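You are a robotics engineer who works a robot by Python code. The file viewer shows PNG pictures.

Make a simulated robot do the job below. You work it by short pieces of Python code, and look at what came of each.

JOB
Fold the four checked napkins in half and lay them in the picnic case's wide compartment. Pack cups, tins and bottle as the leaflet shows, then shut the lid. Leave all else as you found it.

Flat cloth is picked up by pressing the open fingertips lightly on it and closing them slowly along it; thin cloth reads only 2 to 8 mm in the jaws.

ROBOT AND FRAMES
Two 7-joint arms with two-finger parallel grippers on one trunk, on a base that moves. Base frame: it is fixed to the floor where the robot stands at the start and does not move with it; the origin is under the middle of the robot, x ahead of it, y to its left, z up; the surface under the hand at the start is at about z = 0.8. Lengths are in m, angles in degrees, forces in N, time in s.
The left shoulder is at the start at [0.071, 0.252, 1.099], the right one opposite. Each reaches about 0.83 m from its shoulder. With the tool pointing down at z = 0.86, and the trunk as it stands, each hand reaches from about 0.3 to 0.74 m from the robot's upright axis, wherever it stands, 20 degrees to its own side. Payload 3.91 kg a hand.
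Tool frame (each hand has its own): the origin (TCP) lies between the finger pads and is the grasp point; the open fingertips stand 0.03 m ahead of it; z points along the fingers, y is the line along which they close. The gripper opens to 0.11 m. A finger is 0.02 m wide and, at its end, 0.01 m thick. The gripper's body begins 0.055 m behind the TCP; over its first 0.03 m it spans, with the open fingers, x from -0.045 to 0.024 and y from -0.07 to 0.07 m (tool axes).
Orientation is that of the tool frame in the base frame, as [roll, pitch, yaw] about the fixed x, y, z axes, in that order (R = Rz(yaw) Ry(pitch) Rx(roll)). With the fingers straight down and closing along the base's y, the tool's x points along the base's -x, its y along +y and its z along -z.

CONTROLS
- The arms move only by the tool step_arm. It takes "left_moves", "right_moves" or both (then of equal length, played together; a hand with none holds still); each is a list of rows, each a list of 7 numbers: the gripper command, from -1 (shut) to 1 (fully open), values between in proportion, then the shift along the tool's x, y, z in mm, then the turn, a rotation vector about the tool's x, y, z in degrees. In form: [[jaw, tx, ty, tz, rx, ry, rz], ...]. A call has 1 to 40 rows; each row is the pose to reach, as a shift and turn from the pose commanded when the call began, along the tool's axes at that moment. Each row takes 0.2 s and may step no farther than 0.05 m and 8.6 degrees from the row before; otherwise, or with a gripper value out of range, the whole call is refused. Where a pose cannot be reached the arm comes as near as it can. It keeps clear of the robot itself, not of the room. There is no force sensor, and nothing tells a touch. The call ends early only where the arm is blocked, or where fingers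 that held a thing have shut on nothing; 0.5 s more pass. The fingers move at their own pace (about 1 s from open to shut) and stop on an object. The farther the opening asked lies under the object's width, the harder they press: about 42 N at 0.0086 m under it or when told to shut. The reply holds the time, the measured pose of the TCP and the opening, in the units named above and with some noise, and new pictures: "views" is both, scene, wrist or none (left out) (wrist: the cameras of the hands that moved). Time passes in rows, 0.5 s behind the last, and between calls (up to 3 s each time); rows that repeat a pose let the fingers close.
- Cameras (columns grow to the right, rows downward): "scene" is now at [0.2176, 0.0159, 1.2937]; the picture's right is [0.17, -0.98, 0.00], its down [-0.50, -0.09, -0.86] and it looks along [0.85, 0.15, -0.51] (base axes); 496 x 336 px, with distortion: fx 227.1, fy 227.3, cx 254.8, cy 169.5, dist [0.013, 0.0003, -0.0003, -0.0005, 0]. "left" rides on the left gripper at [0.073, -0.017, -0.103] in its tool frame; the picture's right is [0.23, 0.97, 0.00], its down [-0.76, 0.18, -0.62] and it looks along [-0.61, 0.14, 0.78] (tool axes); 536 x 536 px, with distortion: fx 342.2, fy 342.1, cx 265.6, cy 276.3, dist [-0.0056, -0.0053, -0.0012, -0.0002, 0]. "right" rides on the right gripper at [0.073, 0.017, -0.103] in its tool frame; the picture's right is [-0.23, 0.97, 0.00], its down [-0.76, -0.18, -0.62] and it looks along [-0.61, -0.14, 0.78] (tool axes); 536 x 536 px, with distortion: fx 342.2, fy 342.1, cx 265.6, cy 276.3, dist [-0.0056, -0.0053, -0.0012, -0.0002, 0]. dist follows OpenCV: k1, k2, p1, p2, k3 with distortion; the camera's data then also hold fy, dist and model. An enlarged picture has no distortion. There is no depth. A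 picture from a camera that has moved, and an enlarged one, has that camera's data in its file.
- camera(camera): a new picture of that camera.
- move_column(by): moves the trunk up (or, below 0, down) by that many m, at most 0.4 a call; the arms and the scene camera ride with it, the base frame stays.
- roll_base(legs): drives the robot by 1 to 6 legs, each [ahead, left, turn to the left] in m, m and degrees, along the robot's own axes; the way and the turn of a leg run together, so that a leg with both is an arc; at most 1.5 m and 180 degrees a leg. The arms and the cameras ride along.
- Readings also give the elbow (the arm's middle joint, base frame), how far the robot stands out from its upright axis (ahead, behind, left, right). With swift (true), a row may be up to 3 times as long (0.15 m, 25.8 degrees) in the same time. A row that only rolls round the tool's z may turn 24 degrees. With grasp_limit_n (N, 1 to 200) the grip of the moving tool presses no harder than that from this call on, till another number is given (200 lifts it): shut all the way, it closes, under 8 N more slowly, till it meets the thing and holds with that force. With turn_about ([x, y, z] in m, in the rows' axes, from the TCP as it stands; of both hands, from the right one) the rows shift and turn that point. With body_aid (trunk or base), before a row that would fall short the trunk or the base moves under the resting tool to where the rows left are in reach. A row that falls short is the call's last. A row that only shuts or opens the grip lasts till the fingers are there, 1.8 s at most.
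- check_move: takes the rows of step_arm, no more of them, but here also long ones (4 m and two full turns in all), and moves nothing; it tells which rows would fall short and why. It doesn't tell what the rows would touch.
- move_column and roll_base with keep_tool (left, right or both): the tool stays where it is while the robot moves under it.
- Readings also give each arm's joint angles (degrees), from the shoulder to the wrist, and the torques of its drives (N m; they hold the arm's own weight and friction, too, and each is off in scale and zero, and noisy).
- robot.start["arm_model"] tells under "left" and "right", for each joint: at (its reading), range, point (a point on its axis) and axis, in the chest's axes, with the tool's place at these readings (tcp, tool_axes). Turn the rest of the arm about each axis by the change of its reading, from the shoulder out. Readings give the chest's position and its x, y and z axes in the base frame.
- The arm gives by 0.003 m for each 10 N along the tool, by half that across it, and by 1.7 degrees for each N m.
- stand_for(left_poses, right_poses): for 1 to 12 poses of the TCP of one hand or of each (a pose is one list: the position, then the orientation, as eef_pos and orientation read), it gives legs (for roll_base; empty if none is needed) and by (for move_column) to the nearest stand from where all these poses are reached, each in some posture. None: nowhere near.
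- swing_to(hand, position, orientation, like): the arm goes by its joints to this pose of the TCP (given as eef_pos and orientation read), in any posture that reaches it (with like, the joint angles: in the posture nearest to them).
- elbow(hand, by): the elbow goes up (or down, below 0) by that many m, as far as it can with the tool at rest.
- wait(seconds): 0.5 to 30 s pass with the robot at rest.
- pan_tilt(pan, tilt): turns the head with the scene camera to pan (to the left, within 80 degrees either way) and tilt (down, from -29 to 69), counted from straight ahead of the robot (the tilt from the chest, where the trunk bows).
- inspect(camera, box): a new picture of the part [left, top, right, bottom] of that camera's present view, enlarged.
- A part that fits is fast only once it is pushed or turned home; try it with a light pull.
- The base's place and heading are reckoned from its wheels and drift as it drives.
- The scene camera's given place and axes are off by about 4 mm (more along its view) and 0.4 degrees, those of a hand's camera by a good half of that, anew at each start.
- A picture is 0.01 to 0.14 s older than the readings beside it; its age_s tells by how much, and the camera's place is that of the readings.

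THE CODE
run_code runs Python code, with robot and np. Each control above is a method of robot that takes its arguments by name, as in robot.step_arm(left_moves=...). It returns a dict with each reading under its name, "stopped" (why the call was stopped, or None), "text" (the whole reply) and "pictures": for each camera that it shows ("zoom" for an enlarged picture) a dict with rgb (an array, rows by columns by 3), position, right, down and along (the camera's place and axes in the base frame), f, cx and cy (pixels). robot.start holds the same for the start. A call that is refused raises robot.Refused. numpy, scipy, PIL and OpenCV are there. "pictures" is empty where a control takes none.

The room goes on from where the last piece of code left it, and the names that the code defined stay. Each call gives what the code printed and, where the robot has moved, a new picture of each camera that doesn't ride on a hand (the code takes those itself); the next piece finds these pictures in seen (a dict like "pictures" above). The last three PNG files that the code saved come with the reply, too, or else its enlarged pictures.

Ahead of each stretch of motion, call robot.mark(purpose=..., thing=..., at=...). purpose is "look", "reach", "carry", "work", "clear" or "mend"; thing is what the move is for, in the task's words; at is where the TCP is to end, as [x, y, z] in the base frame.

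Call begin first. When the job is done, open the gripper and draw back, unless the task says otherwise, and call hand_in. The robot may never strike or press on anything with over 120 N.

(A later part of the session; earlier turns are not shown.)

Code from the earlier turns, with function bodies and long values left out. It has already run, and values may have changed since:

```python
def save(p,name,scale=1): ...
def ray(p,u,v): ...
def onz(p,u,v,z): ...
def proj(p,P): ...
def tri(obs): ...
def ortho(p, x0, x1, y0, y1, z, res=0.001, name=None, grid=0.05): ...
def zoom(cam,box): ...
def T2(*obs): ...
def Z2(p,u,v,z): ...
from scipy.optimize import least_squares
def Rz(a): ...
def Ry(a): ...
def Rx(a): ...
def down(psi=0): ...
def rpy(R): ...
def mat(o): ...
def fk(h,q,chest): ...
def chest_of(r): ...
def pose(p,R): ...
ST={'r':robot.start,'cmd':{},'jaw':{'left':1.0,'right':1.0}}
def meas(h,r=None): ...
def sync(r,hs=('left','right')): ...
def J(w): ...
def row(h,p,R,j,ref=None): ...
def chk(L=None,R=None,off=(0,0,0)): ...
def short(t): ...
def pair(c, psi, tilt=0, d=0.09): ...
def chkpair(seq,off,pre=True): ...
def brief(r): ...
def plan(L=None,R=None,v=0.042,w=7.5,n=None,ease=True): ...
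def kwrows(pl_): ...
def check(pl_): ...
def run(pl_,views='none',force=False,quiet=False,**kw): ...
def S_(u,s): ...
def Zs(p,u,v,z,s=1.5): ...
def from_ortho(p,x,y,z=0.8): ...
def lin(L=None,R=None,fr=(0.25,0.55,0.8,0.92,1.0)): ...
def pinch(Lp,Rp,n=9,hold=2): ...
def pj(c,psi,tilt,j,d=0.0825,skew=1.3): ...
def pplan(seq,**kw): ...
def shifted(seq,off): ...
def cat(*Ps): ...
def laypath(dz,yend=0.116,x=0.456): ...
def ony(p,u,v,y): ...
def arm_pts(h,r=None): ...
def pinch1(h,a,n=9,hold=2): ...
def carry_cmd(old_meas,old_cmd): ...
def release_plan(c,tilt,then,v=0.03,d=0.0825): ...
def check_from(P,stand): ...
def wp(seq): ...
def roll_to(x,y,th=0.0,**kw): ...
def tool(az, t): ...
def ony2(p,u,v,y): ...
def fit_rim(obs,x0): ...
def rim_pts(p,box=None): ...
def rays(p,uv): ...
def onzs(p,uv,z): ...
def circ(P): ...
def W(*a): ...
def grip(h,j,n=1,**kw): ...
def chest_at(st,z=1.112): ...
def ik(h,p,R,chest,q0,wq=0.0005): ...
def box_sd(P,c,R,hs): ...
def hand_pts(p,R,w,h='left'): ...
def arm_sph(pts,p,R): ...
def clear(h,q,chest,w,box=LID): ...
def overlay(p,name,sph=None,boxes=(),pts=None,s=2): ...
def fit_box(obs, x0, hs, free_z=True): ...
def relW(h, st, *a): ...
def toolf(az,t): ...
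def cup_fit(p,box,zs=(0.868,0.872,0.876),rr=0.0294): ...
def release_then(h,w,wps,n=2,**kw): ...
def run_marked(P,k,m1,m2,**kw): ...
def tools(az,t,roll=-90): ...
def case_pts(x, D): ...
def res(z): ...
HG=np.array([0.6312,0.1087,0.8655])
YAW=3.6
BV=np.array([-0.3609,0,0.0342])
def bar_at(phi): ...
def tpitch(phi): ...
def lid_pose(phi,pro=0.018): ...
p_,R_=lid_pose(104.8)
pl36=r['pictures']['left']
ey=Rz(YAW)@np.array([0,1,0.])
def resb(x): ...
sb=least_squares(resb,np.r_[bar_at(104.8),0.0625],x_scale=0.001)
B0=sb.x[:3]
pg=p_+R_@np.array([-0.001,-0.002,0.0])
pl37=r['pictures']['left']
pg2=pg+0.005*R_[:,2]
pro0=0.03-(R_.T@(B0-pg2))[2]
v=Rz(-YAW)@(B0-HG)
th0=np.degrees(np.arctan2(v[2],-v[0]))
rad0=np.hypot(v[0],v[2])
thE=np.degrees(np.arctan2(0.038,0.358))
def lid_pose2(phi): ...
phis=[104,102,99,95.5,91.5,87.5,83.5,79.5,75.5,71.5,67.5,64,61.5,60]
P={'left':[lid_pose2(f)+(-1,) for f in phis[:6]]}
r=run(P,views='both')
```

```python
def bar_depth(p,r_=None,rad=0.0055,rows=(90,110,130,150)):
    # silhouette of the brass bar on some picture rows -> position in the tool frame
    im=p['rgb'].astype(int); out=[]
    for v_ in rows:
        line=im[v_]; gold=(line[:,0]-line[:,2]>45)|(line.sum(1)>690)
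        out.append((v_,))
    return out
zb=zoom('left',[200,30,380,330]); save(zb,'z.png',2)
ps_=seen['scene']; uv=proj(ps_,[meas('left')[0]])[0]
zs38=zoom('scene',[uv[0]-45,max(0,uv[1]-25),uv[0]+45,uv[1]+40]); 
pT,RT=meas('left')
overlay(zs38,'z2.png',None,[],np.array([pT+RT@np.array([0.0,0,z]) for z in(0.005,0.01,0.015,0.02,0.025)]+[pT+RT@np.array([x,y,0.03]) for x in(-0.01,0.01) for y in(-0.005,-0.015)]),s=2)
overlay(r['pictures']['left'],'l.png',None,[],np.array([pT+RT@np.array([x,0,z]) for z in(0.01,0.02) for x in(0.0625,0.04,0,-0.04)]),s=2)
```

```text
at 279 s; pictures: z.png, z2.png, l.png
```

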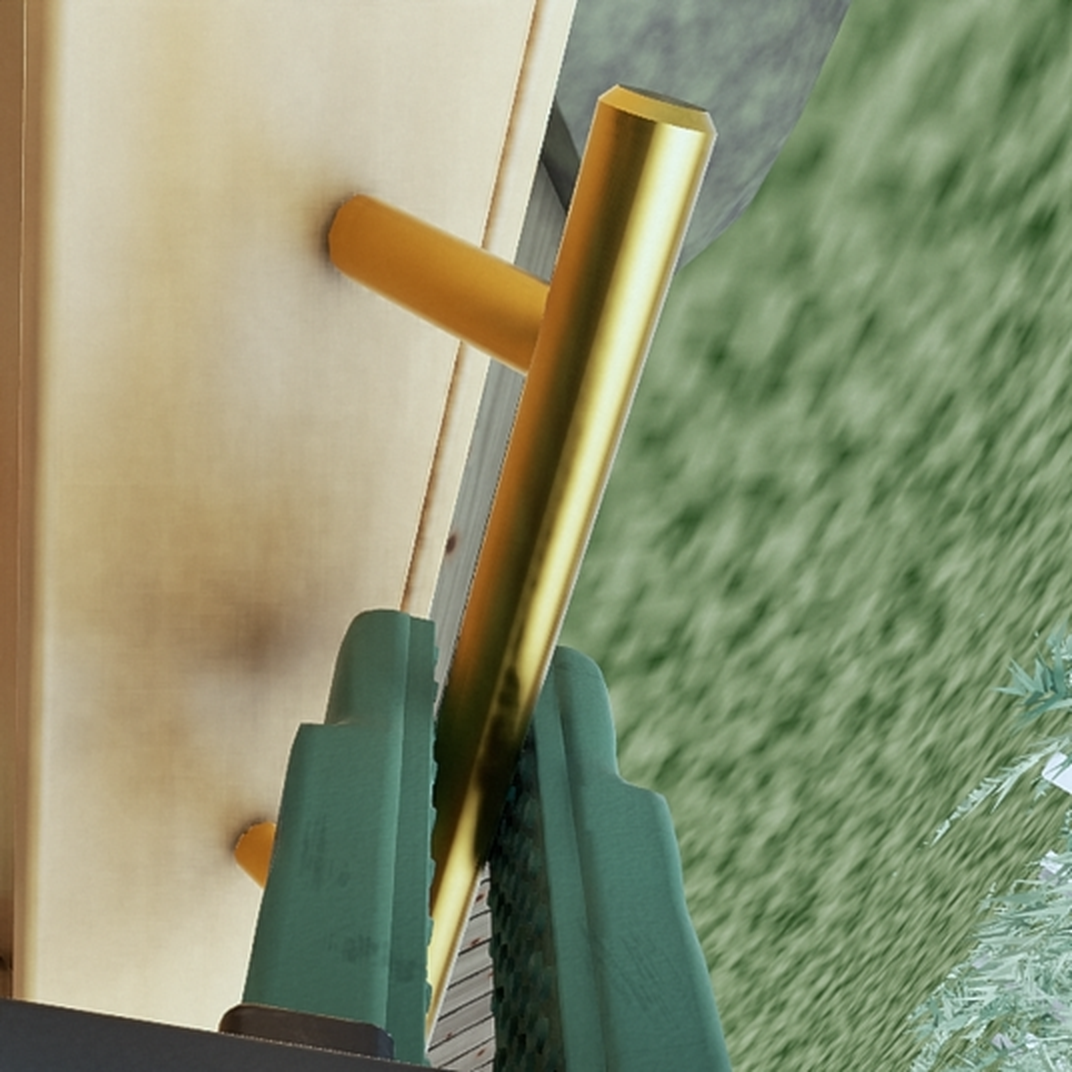

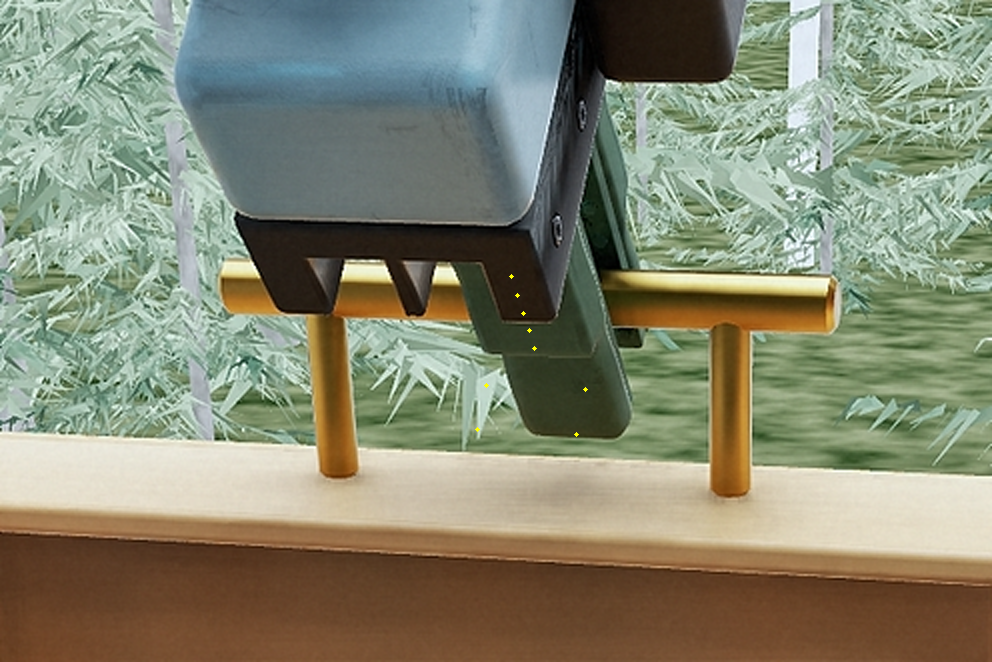

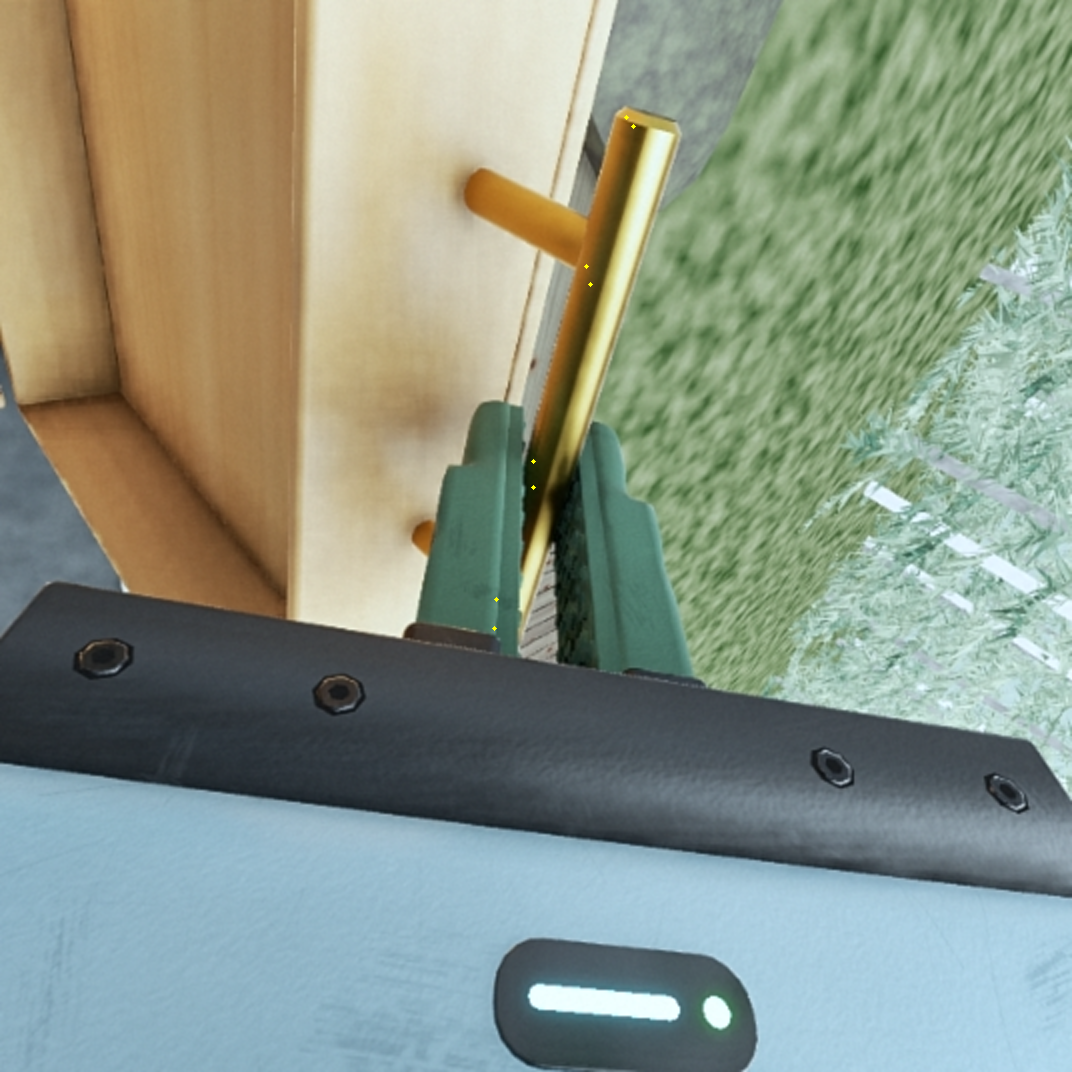

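```python
r=run({'left':[lid_pose2(f)+(-1,) for f in (86,83,79,74.5,70,66,62.5,60.7,60)]},views='both'); save(r['pictures']['left'],'l.png',1.2)
def check_depth(name):
    ps_=robot.camera(camera='scene')['pictures']['scene']; pT,RT=meas('left'); uv=proj(ps_,[pT])[0]
    z_=zoom('scene',[max(0,uv[0]-60),max(0,uv[1]-35),min(496,uv[0]+60),min(336,uv[1]+55)])
    overlay(z_,name,None,[],np.array([pT+RT@np.array([-0.02,0,z]) for z in(0.0,0.01,0.02,0.03)]+[pT+RT@np.array([x,y,0.03]) for x in(-0.01,0.01) for y in(-0.005,-0.015)]),s=2)
check_depth('z.png')
```

```text
t 281.2 stopped None base [-0.0099, -0.0877, 0.5] chest [0.0415, -0.0852, 1.1128]
  left [0.4762, 0.0963, 1.2034] [133.7, 0.1, 93.7] w 0.0095 q [154.5, 43.7, -84.7, 119.8, 81.1, -93.9, -12.1] tq [7.46, -0.62, 5.65, -3.48, -0.13, -0.51, -0.02]
  right [0.3997, -0.3214, 1.0193] [-179.8, 0.1, 3.4] w 0.1098 q [129.4, 55.9, -81.1, 123.7, -75.5, 100.9, 66.7] tq [12.73, -2.59, 5.95, -0.19, -0.08, 0.08, 0.08]
  err left [-0.8568 -1.1156  1.5755]
at 281 s; pictures: scene, l.png, z.png
```

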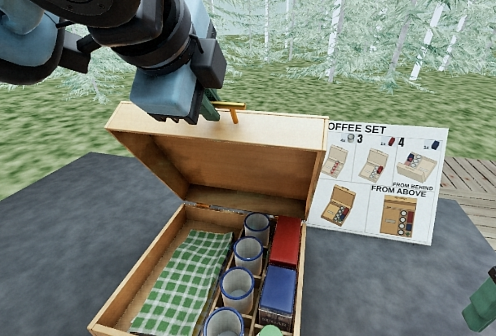

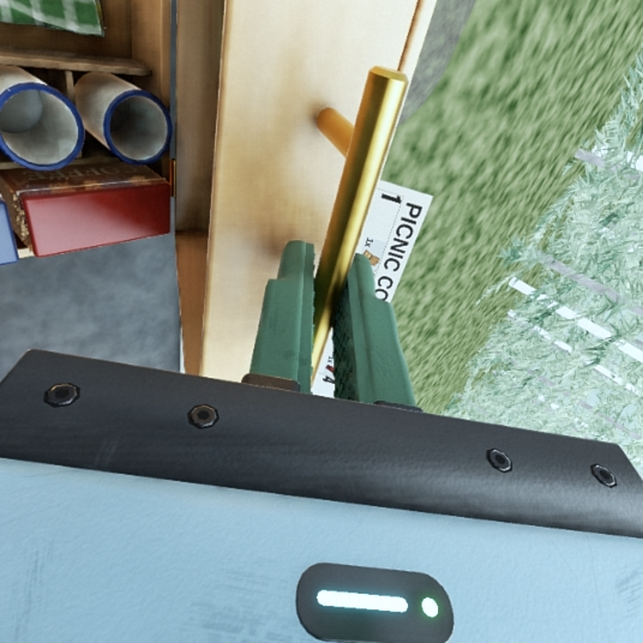

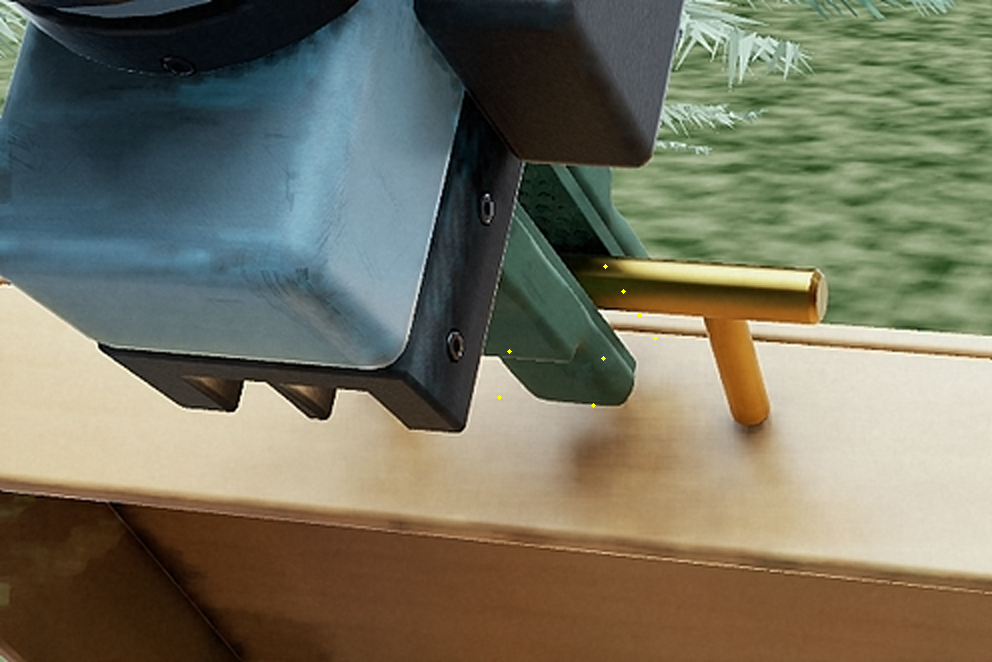

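```python
robot.mark(purpose='work',thing='lid: step back to make room for lowering it',at=list(lid_pose2(60)[0]))
before=meas('left')
r=robot.roll_base(legs=[[-0.235,0.0,0.0]],keep_tool='left'); sync(r); brief(r); print(meas('left')[0]-before[0])
check_depth('z.png')
pl39=robot.camera(camera='left')['pictures']['left']; save(pl39,'l.png',1.2)
zs39=zoom('scene',[150,150,350,320]); save(zs39,'z2.png',2)
```

```text
t 286.6 stopped None base [-0.2455, -0.0876, 0.7] chest [-0.1925, -0.0868, 1.1129]
  left [0.4763, 0.1008, 1.2032] [134.1, 0.0, 94.1] w 0.0095 q [143.9, 22.6, -90.3, 64.3, 73.7, -75.5, -43.4] tq [12.4, 0.49, 7.13, -1.76, -0.22, 0.14, 0.12]
  right [0.1675, -0.3206, 1.0197] [-179.8, 0.1, 3.8] w 0.1098 q [129.4, 55.9, -81.1, 123.7, -75.5, 100.9, 66.7] tq [12.0, -1.88, 6.28, -0.1, -0.11, 0.07, 0.1]
[ 0.0001  0.0045 -0.0002]
at 287 s; pictures: scene, z.png, l.png, z2.png
```

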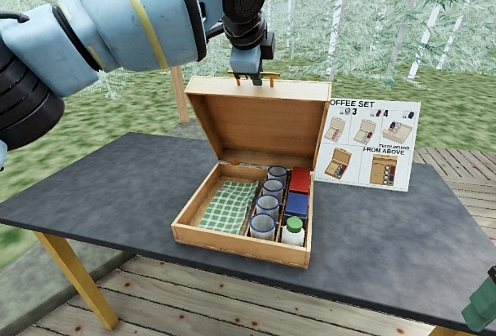

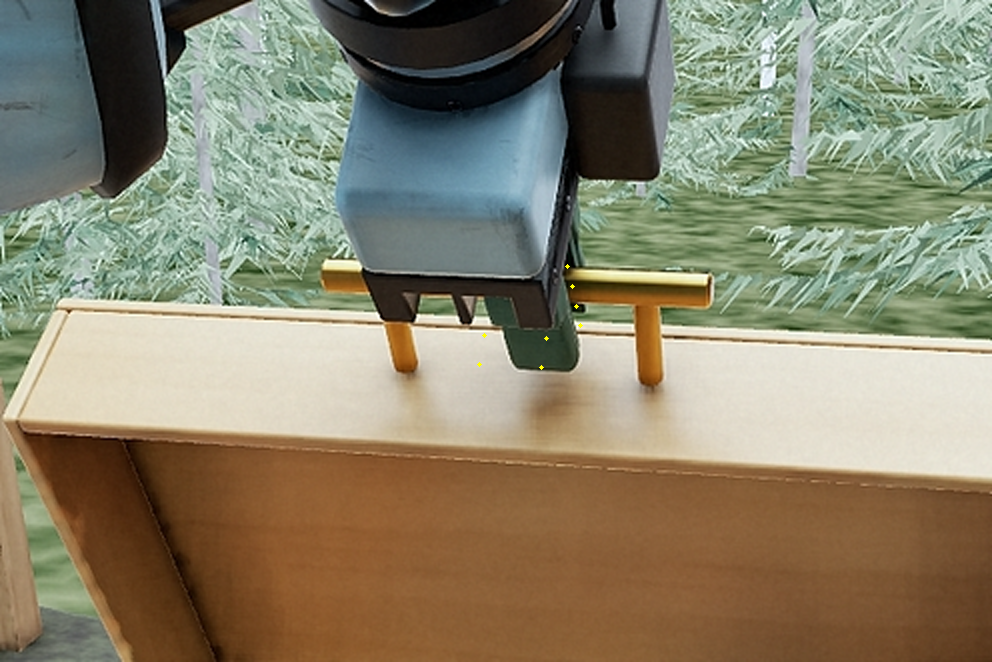

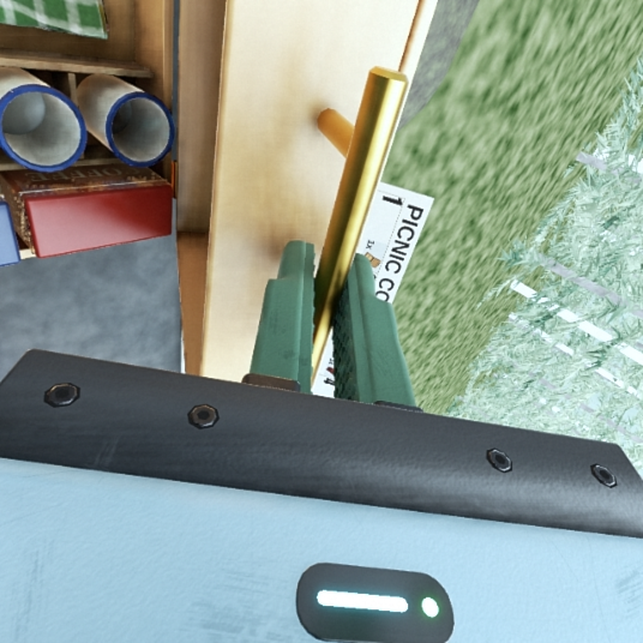

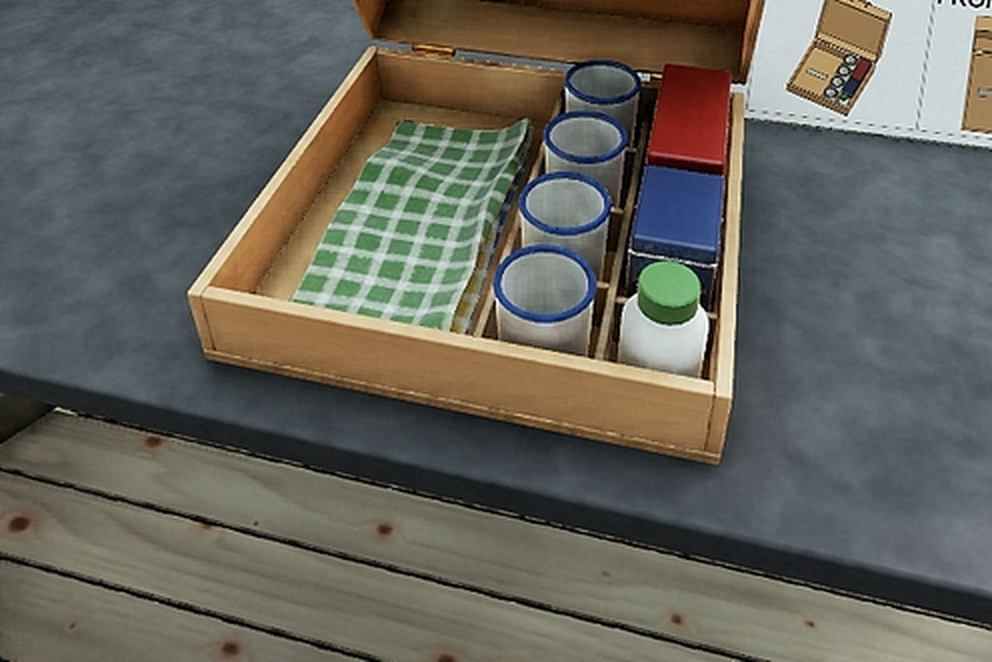

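```python
off=np.array([0,0.0035,0])
robot.mark(purpose='work',thing='lid: lower it shut',at=list(lid_pose2(0)[0]+off))
def LP(f): p,R=lid_pose2(f); return (p+off,R,-1)
r=run({'left':[LP(f) for f in (58.5,55.5,51,46,41,36,31,26,21,16.5,12.5,9.5,7.5,6.5)]},views='both'); save(r['pictures']['left'],'l.png',1.2)
check_depth('z.png')
save(zoom('scene',[150,150,350,320]),'z2.png',2)
```

```text
t 289.8 stopped None base [-0.2455, -0.0876, 0.7] chest [-0.1929, -0.0873, 1.1173]
  left [0.2716, 0.0867, 0.9512] [130.6, 0.2, 93.6] w 0.0099 q [126.5, 43.5, -104.7, 131.1, 37.7, -82.8, 8.3] tq [10.54, 1.39, 9.19, -0.83, -0.53, -0.75, -0.07]
  right [0.1679, -0.3208, 1.0193] [-179.8, 0.1, 3.8] w 0.1098 q [128.7, 56.0, -81.5, 123.8, -76.1, 100.3, 66.6] tq [12.79, -1.3, 7.24, -0.84, -0.05, 0.12, 0.07]
  err left [-0.0641 -1.2934 -0.3296]
at 290 s; pictures: scene, l.png, z.png, z2.png
```

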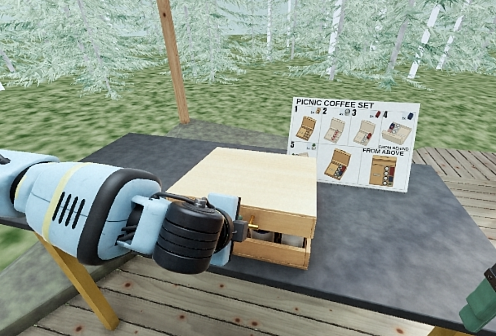

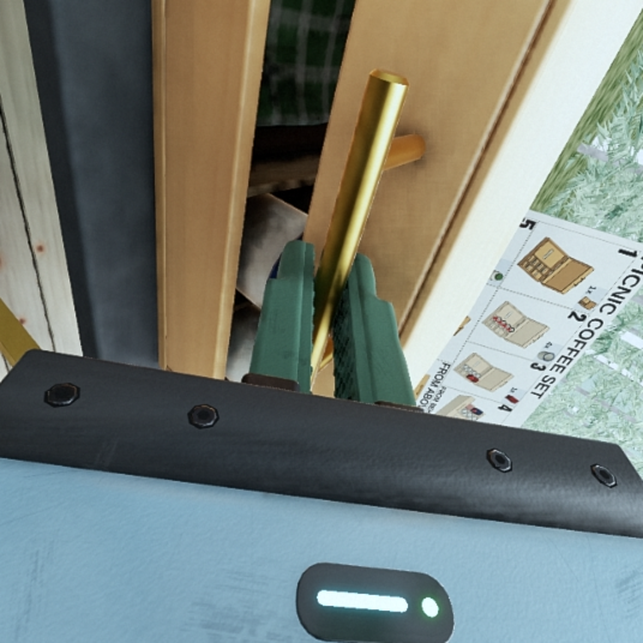

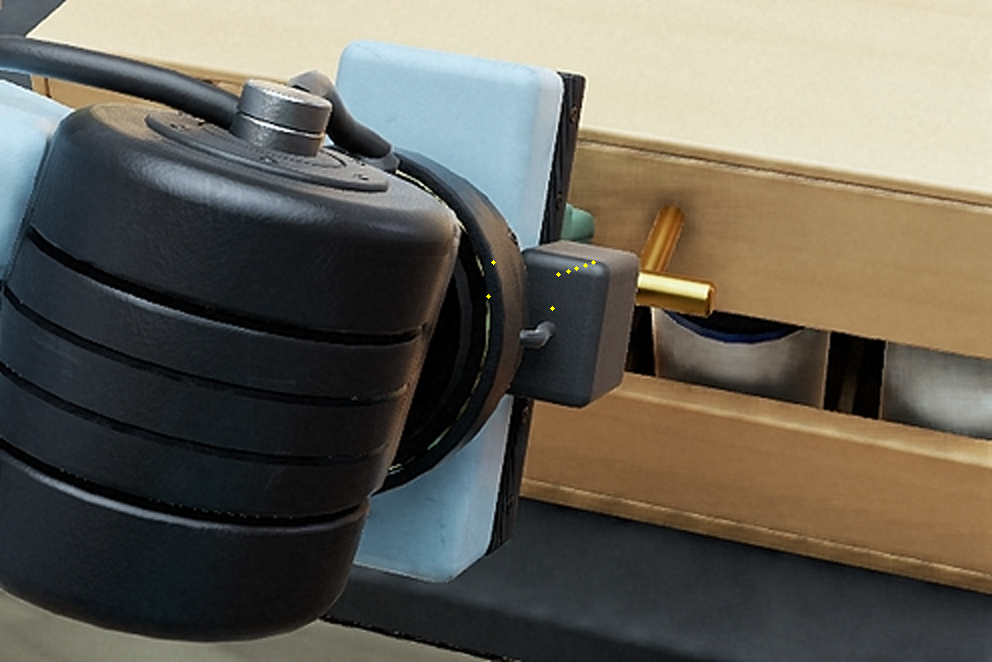

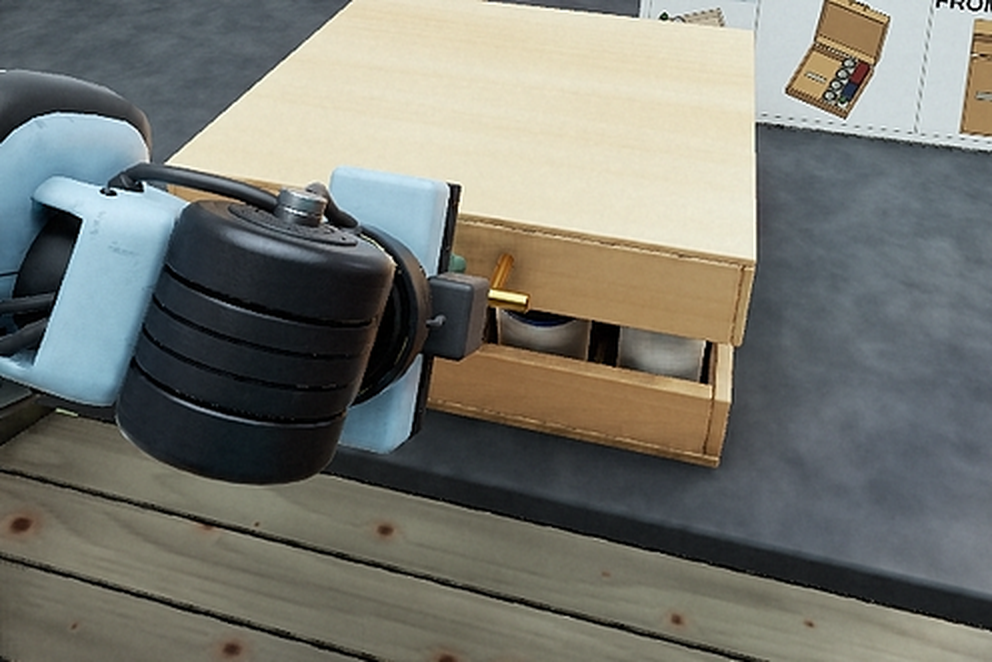

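```python
r=run({'left':[LP(f) for f in (5.2,3.7,2.3,1.1,0.2,-0.3)]},views='both'); save(r['pictures']['left'],'l.png',1.4)
save(zoom('scene',[230,190,330,280]),'z2.png',2)
```

```text
t 291.5 stopped None base [-0.2455, -0.0876, 0.7] chest [-0.1929, -0.0873, 1.1173]
  left [0.2646, 0.0866, 0.9094] [130.1, 0.3, 93.5] w 0.0099 q [120.9, 43.1, -107.5, 131.1, 29.6, -82.6, 11.4] tq [9.52, 0.58, 8.6, 0.06, -0.48, -0.81, 0.04]
  right [0.168, -0.321, 1.0196] [-179.8, 0.1, 3.8] w 0.1098 q [128.7, 56.0, -81.5, 123.8, -76.1, 100.4, 66.6] tq [12.11, -2.07, 6.49, -0.62, -0.09, 0.08, 0.1]
  err left [-0.0403 -0.9515  0.0619]
at 291 s; pictures: scene, l.png, z2.png
```

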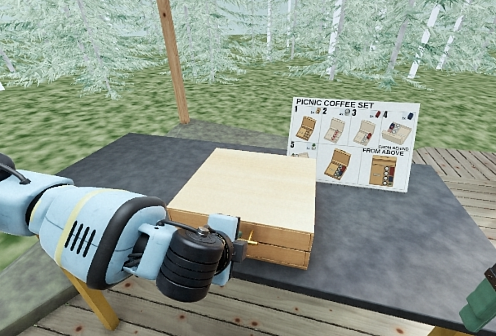

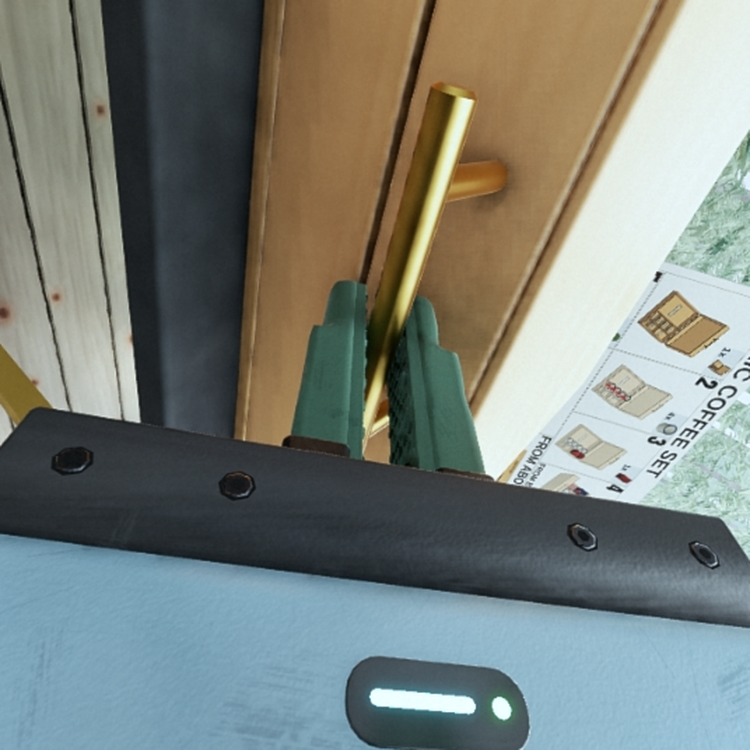

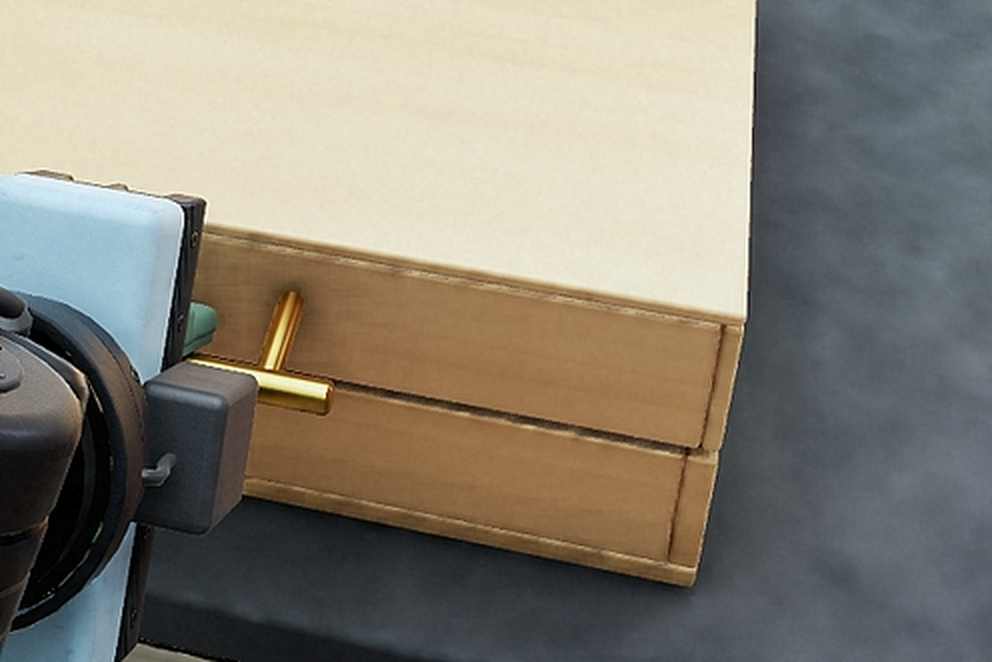

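```python
r=run({'left':[LP(f) for f in (-0.7,-1.1,-1.4,-1.4)]},views='both'); save(r['pictures']['left'],'l.png',1.4)
save(zoom('scene',[230,190,330,280]),'z2.png',2)
```

```text
t 292.4 stopped None base [-0.2455, -0.0876, 0.7] chest [-0.1934, -0.0875, 1.1174]
  left [0.2645, 0.0864, 0.9068] [129.7, 0.3, 93.6] w 0.0099 q [120.3, 43.0, -107.7, 131.1, 28.5, -82.8, 11.7] tq [5.88, 1.02, 2.73, 0.59, 1.57, -0.17, 0.09]
  right [0.1675, -0.3211, 1.0196] [-179.8, 0.1, 3.8] w 0.1098 q [128.7, 56.0, -81.5, 123.8, -76.2, 100.3, 66.6] tq [12.41, -1.67, 6.28, -0.28, -0.08, 0.03, 0.14]
  err left [ 0.5173 -1.1101  4.3423]
at 292 s; pictures: scene, l.png, z2.png
```

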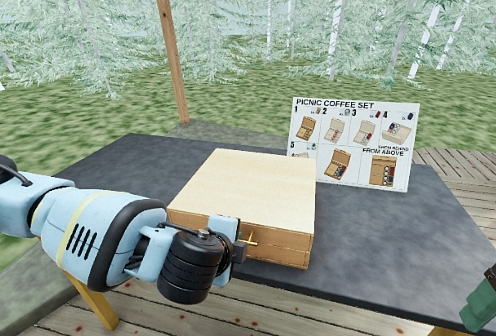

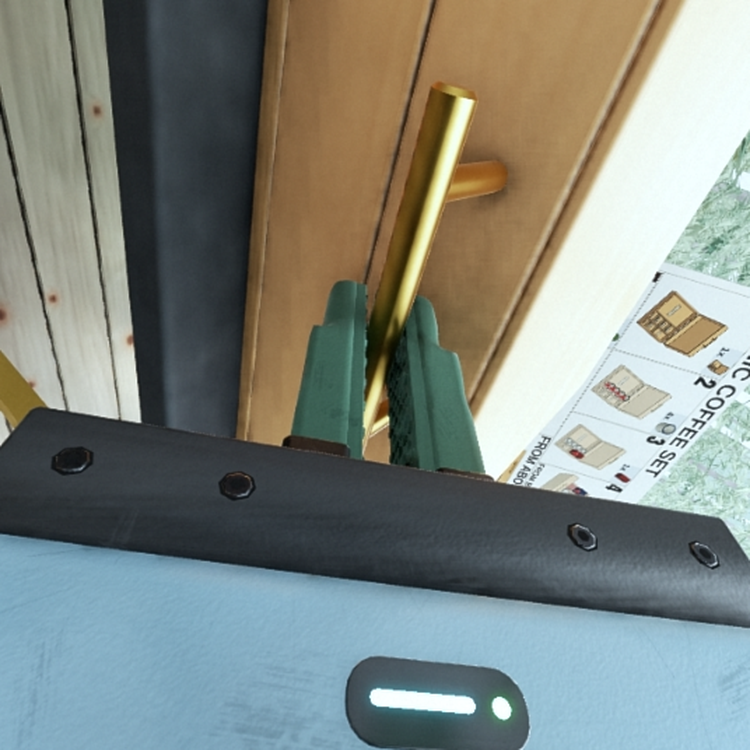

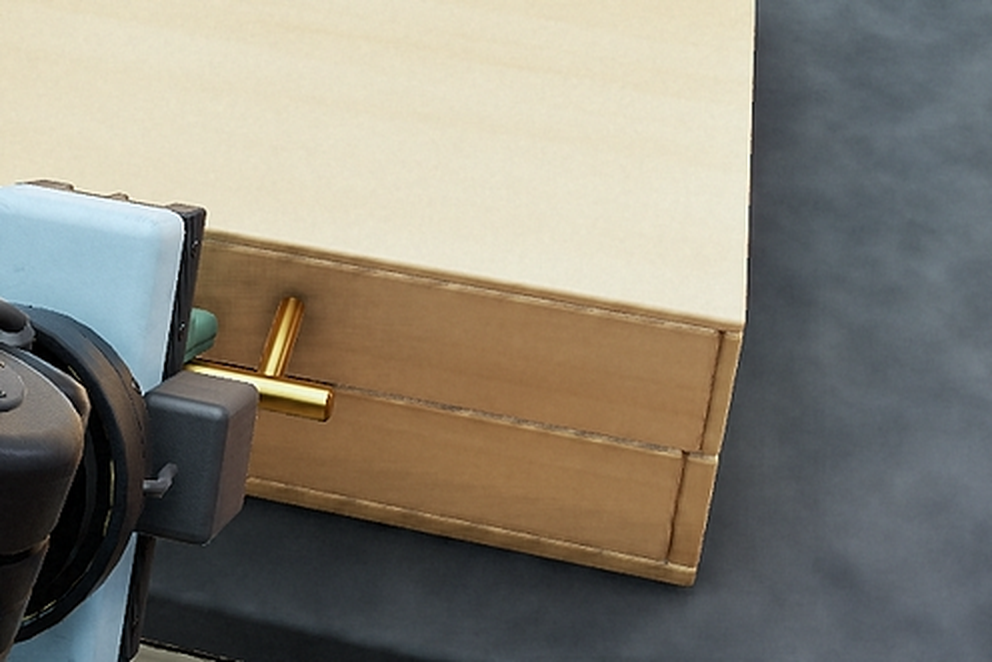

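```python
p_,R_=meas('left')[0],ST['cmd']['left'][1]
robot.mark(purpose='clear',thing='lid',at=[0.21,0.24,1.03])
P=release_then('left',0.024,[(p_-0.04*R_[:,2],R_,J(0.026)),((0.215,0.14,0.985),tools(YAW,44),J(0.05)),((0.20,0.27,1.04),tools(YAW,35),1.0)],n=3,v=0.035)
r=run(P,views='both',grasp_limit_n=200)
save(zoom('scene',[150,130,350,290]),'z1.png',2)
save(zoom('scene',[280,85,430,200]),'z2.png',2)
save(r['pictures']['scene'],'s.png',2)
```

```text
t 295.5 stopped None base [-0.2455, -0.0876, 0.7] chest [-0.1938, -0.0867, 1.1206]
  left [0.2006, 0.2708, 1.0405] [145.0, -0.2, 93.8] w 0.1098 q [139.0, 81.1, -92.9, 135.1, 74.6, -80.8, -32.2] tq [5.78, -2.86, 9.83, -1.85, -0.46, 0.26, 0.1]
  right [0.1677, -0.3206, 1.0197] [-179.8, 0.1, 3.8] w 0.1098 q [128.2, 56.0, -81.8, 123.9, -76.6, 100.0, 66.5] tq [12.42, -1.87, 6.45, -0.37, -0.11, 0.16, 0.05]
  err left [0.6 0.8 0.5]
at 295 s; pictures: scene, z1.png, z2.png, s.png
```

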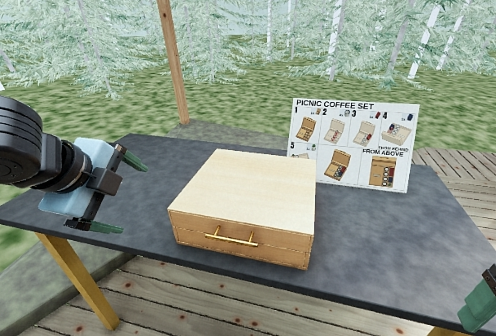

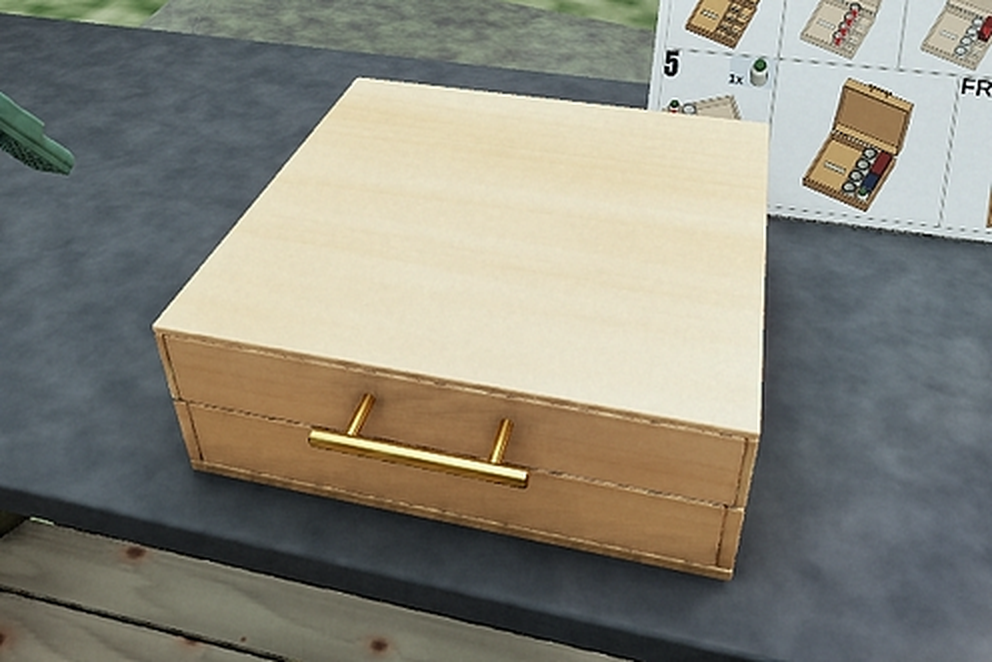

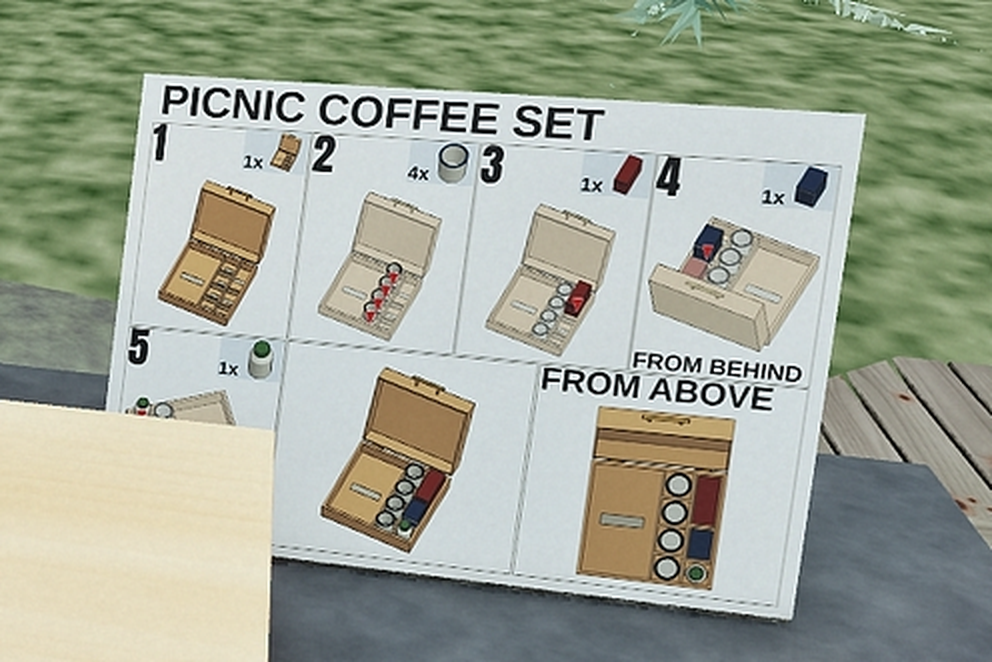

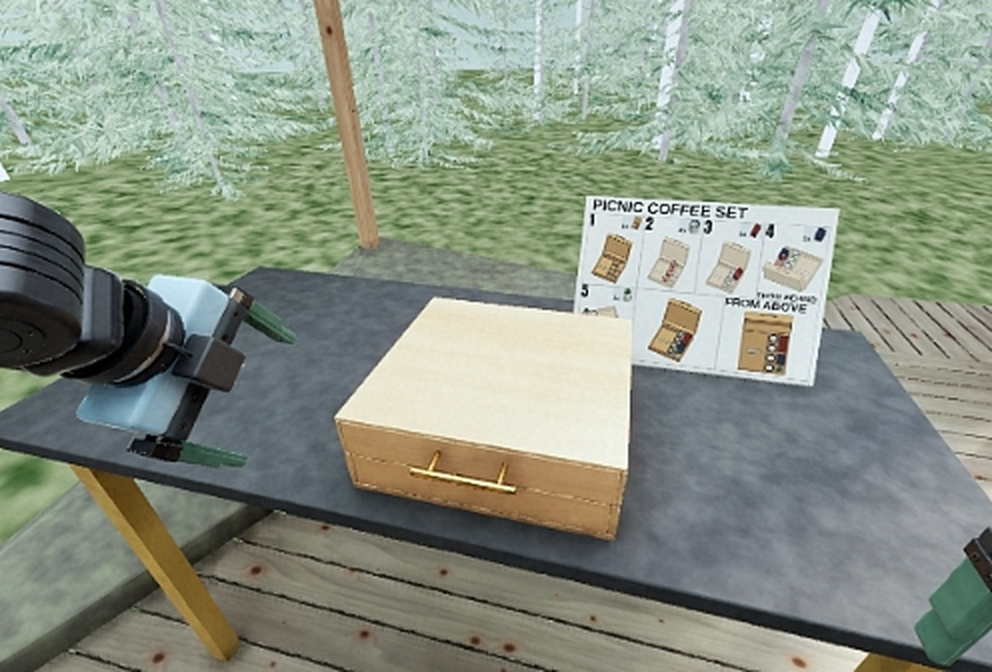

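Request:
hand_in()

```text
Handed in.
```

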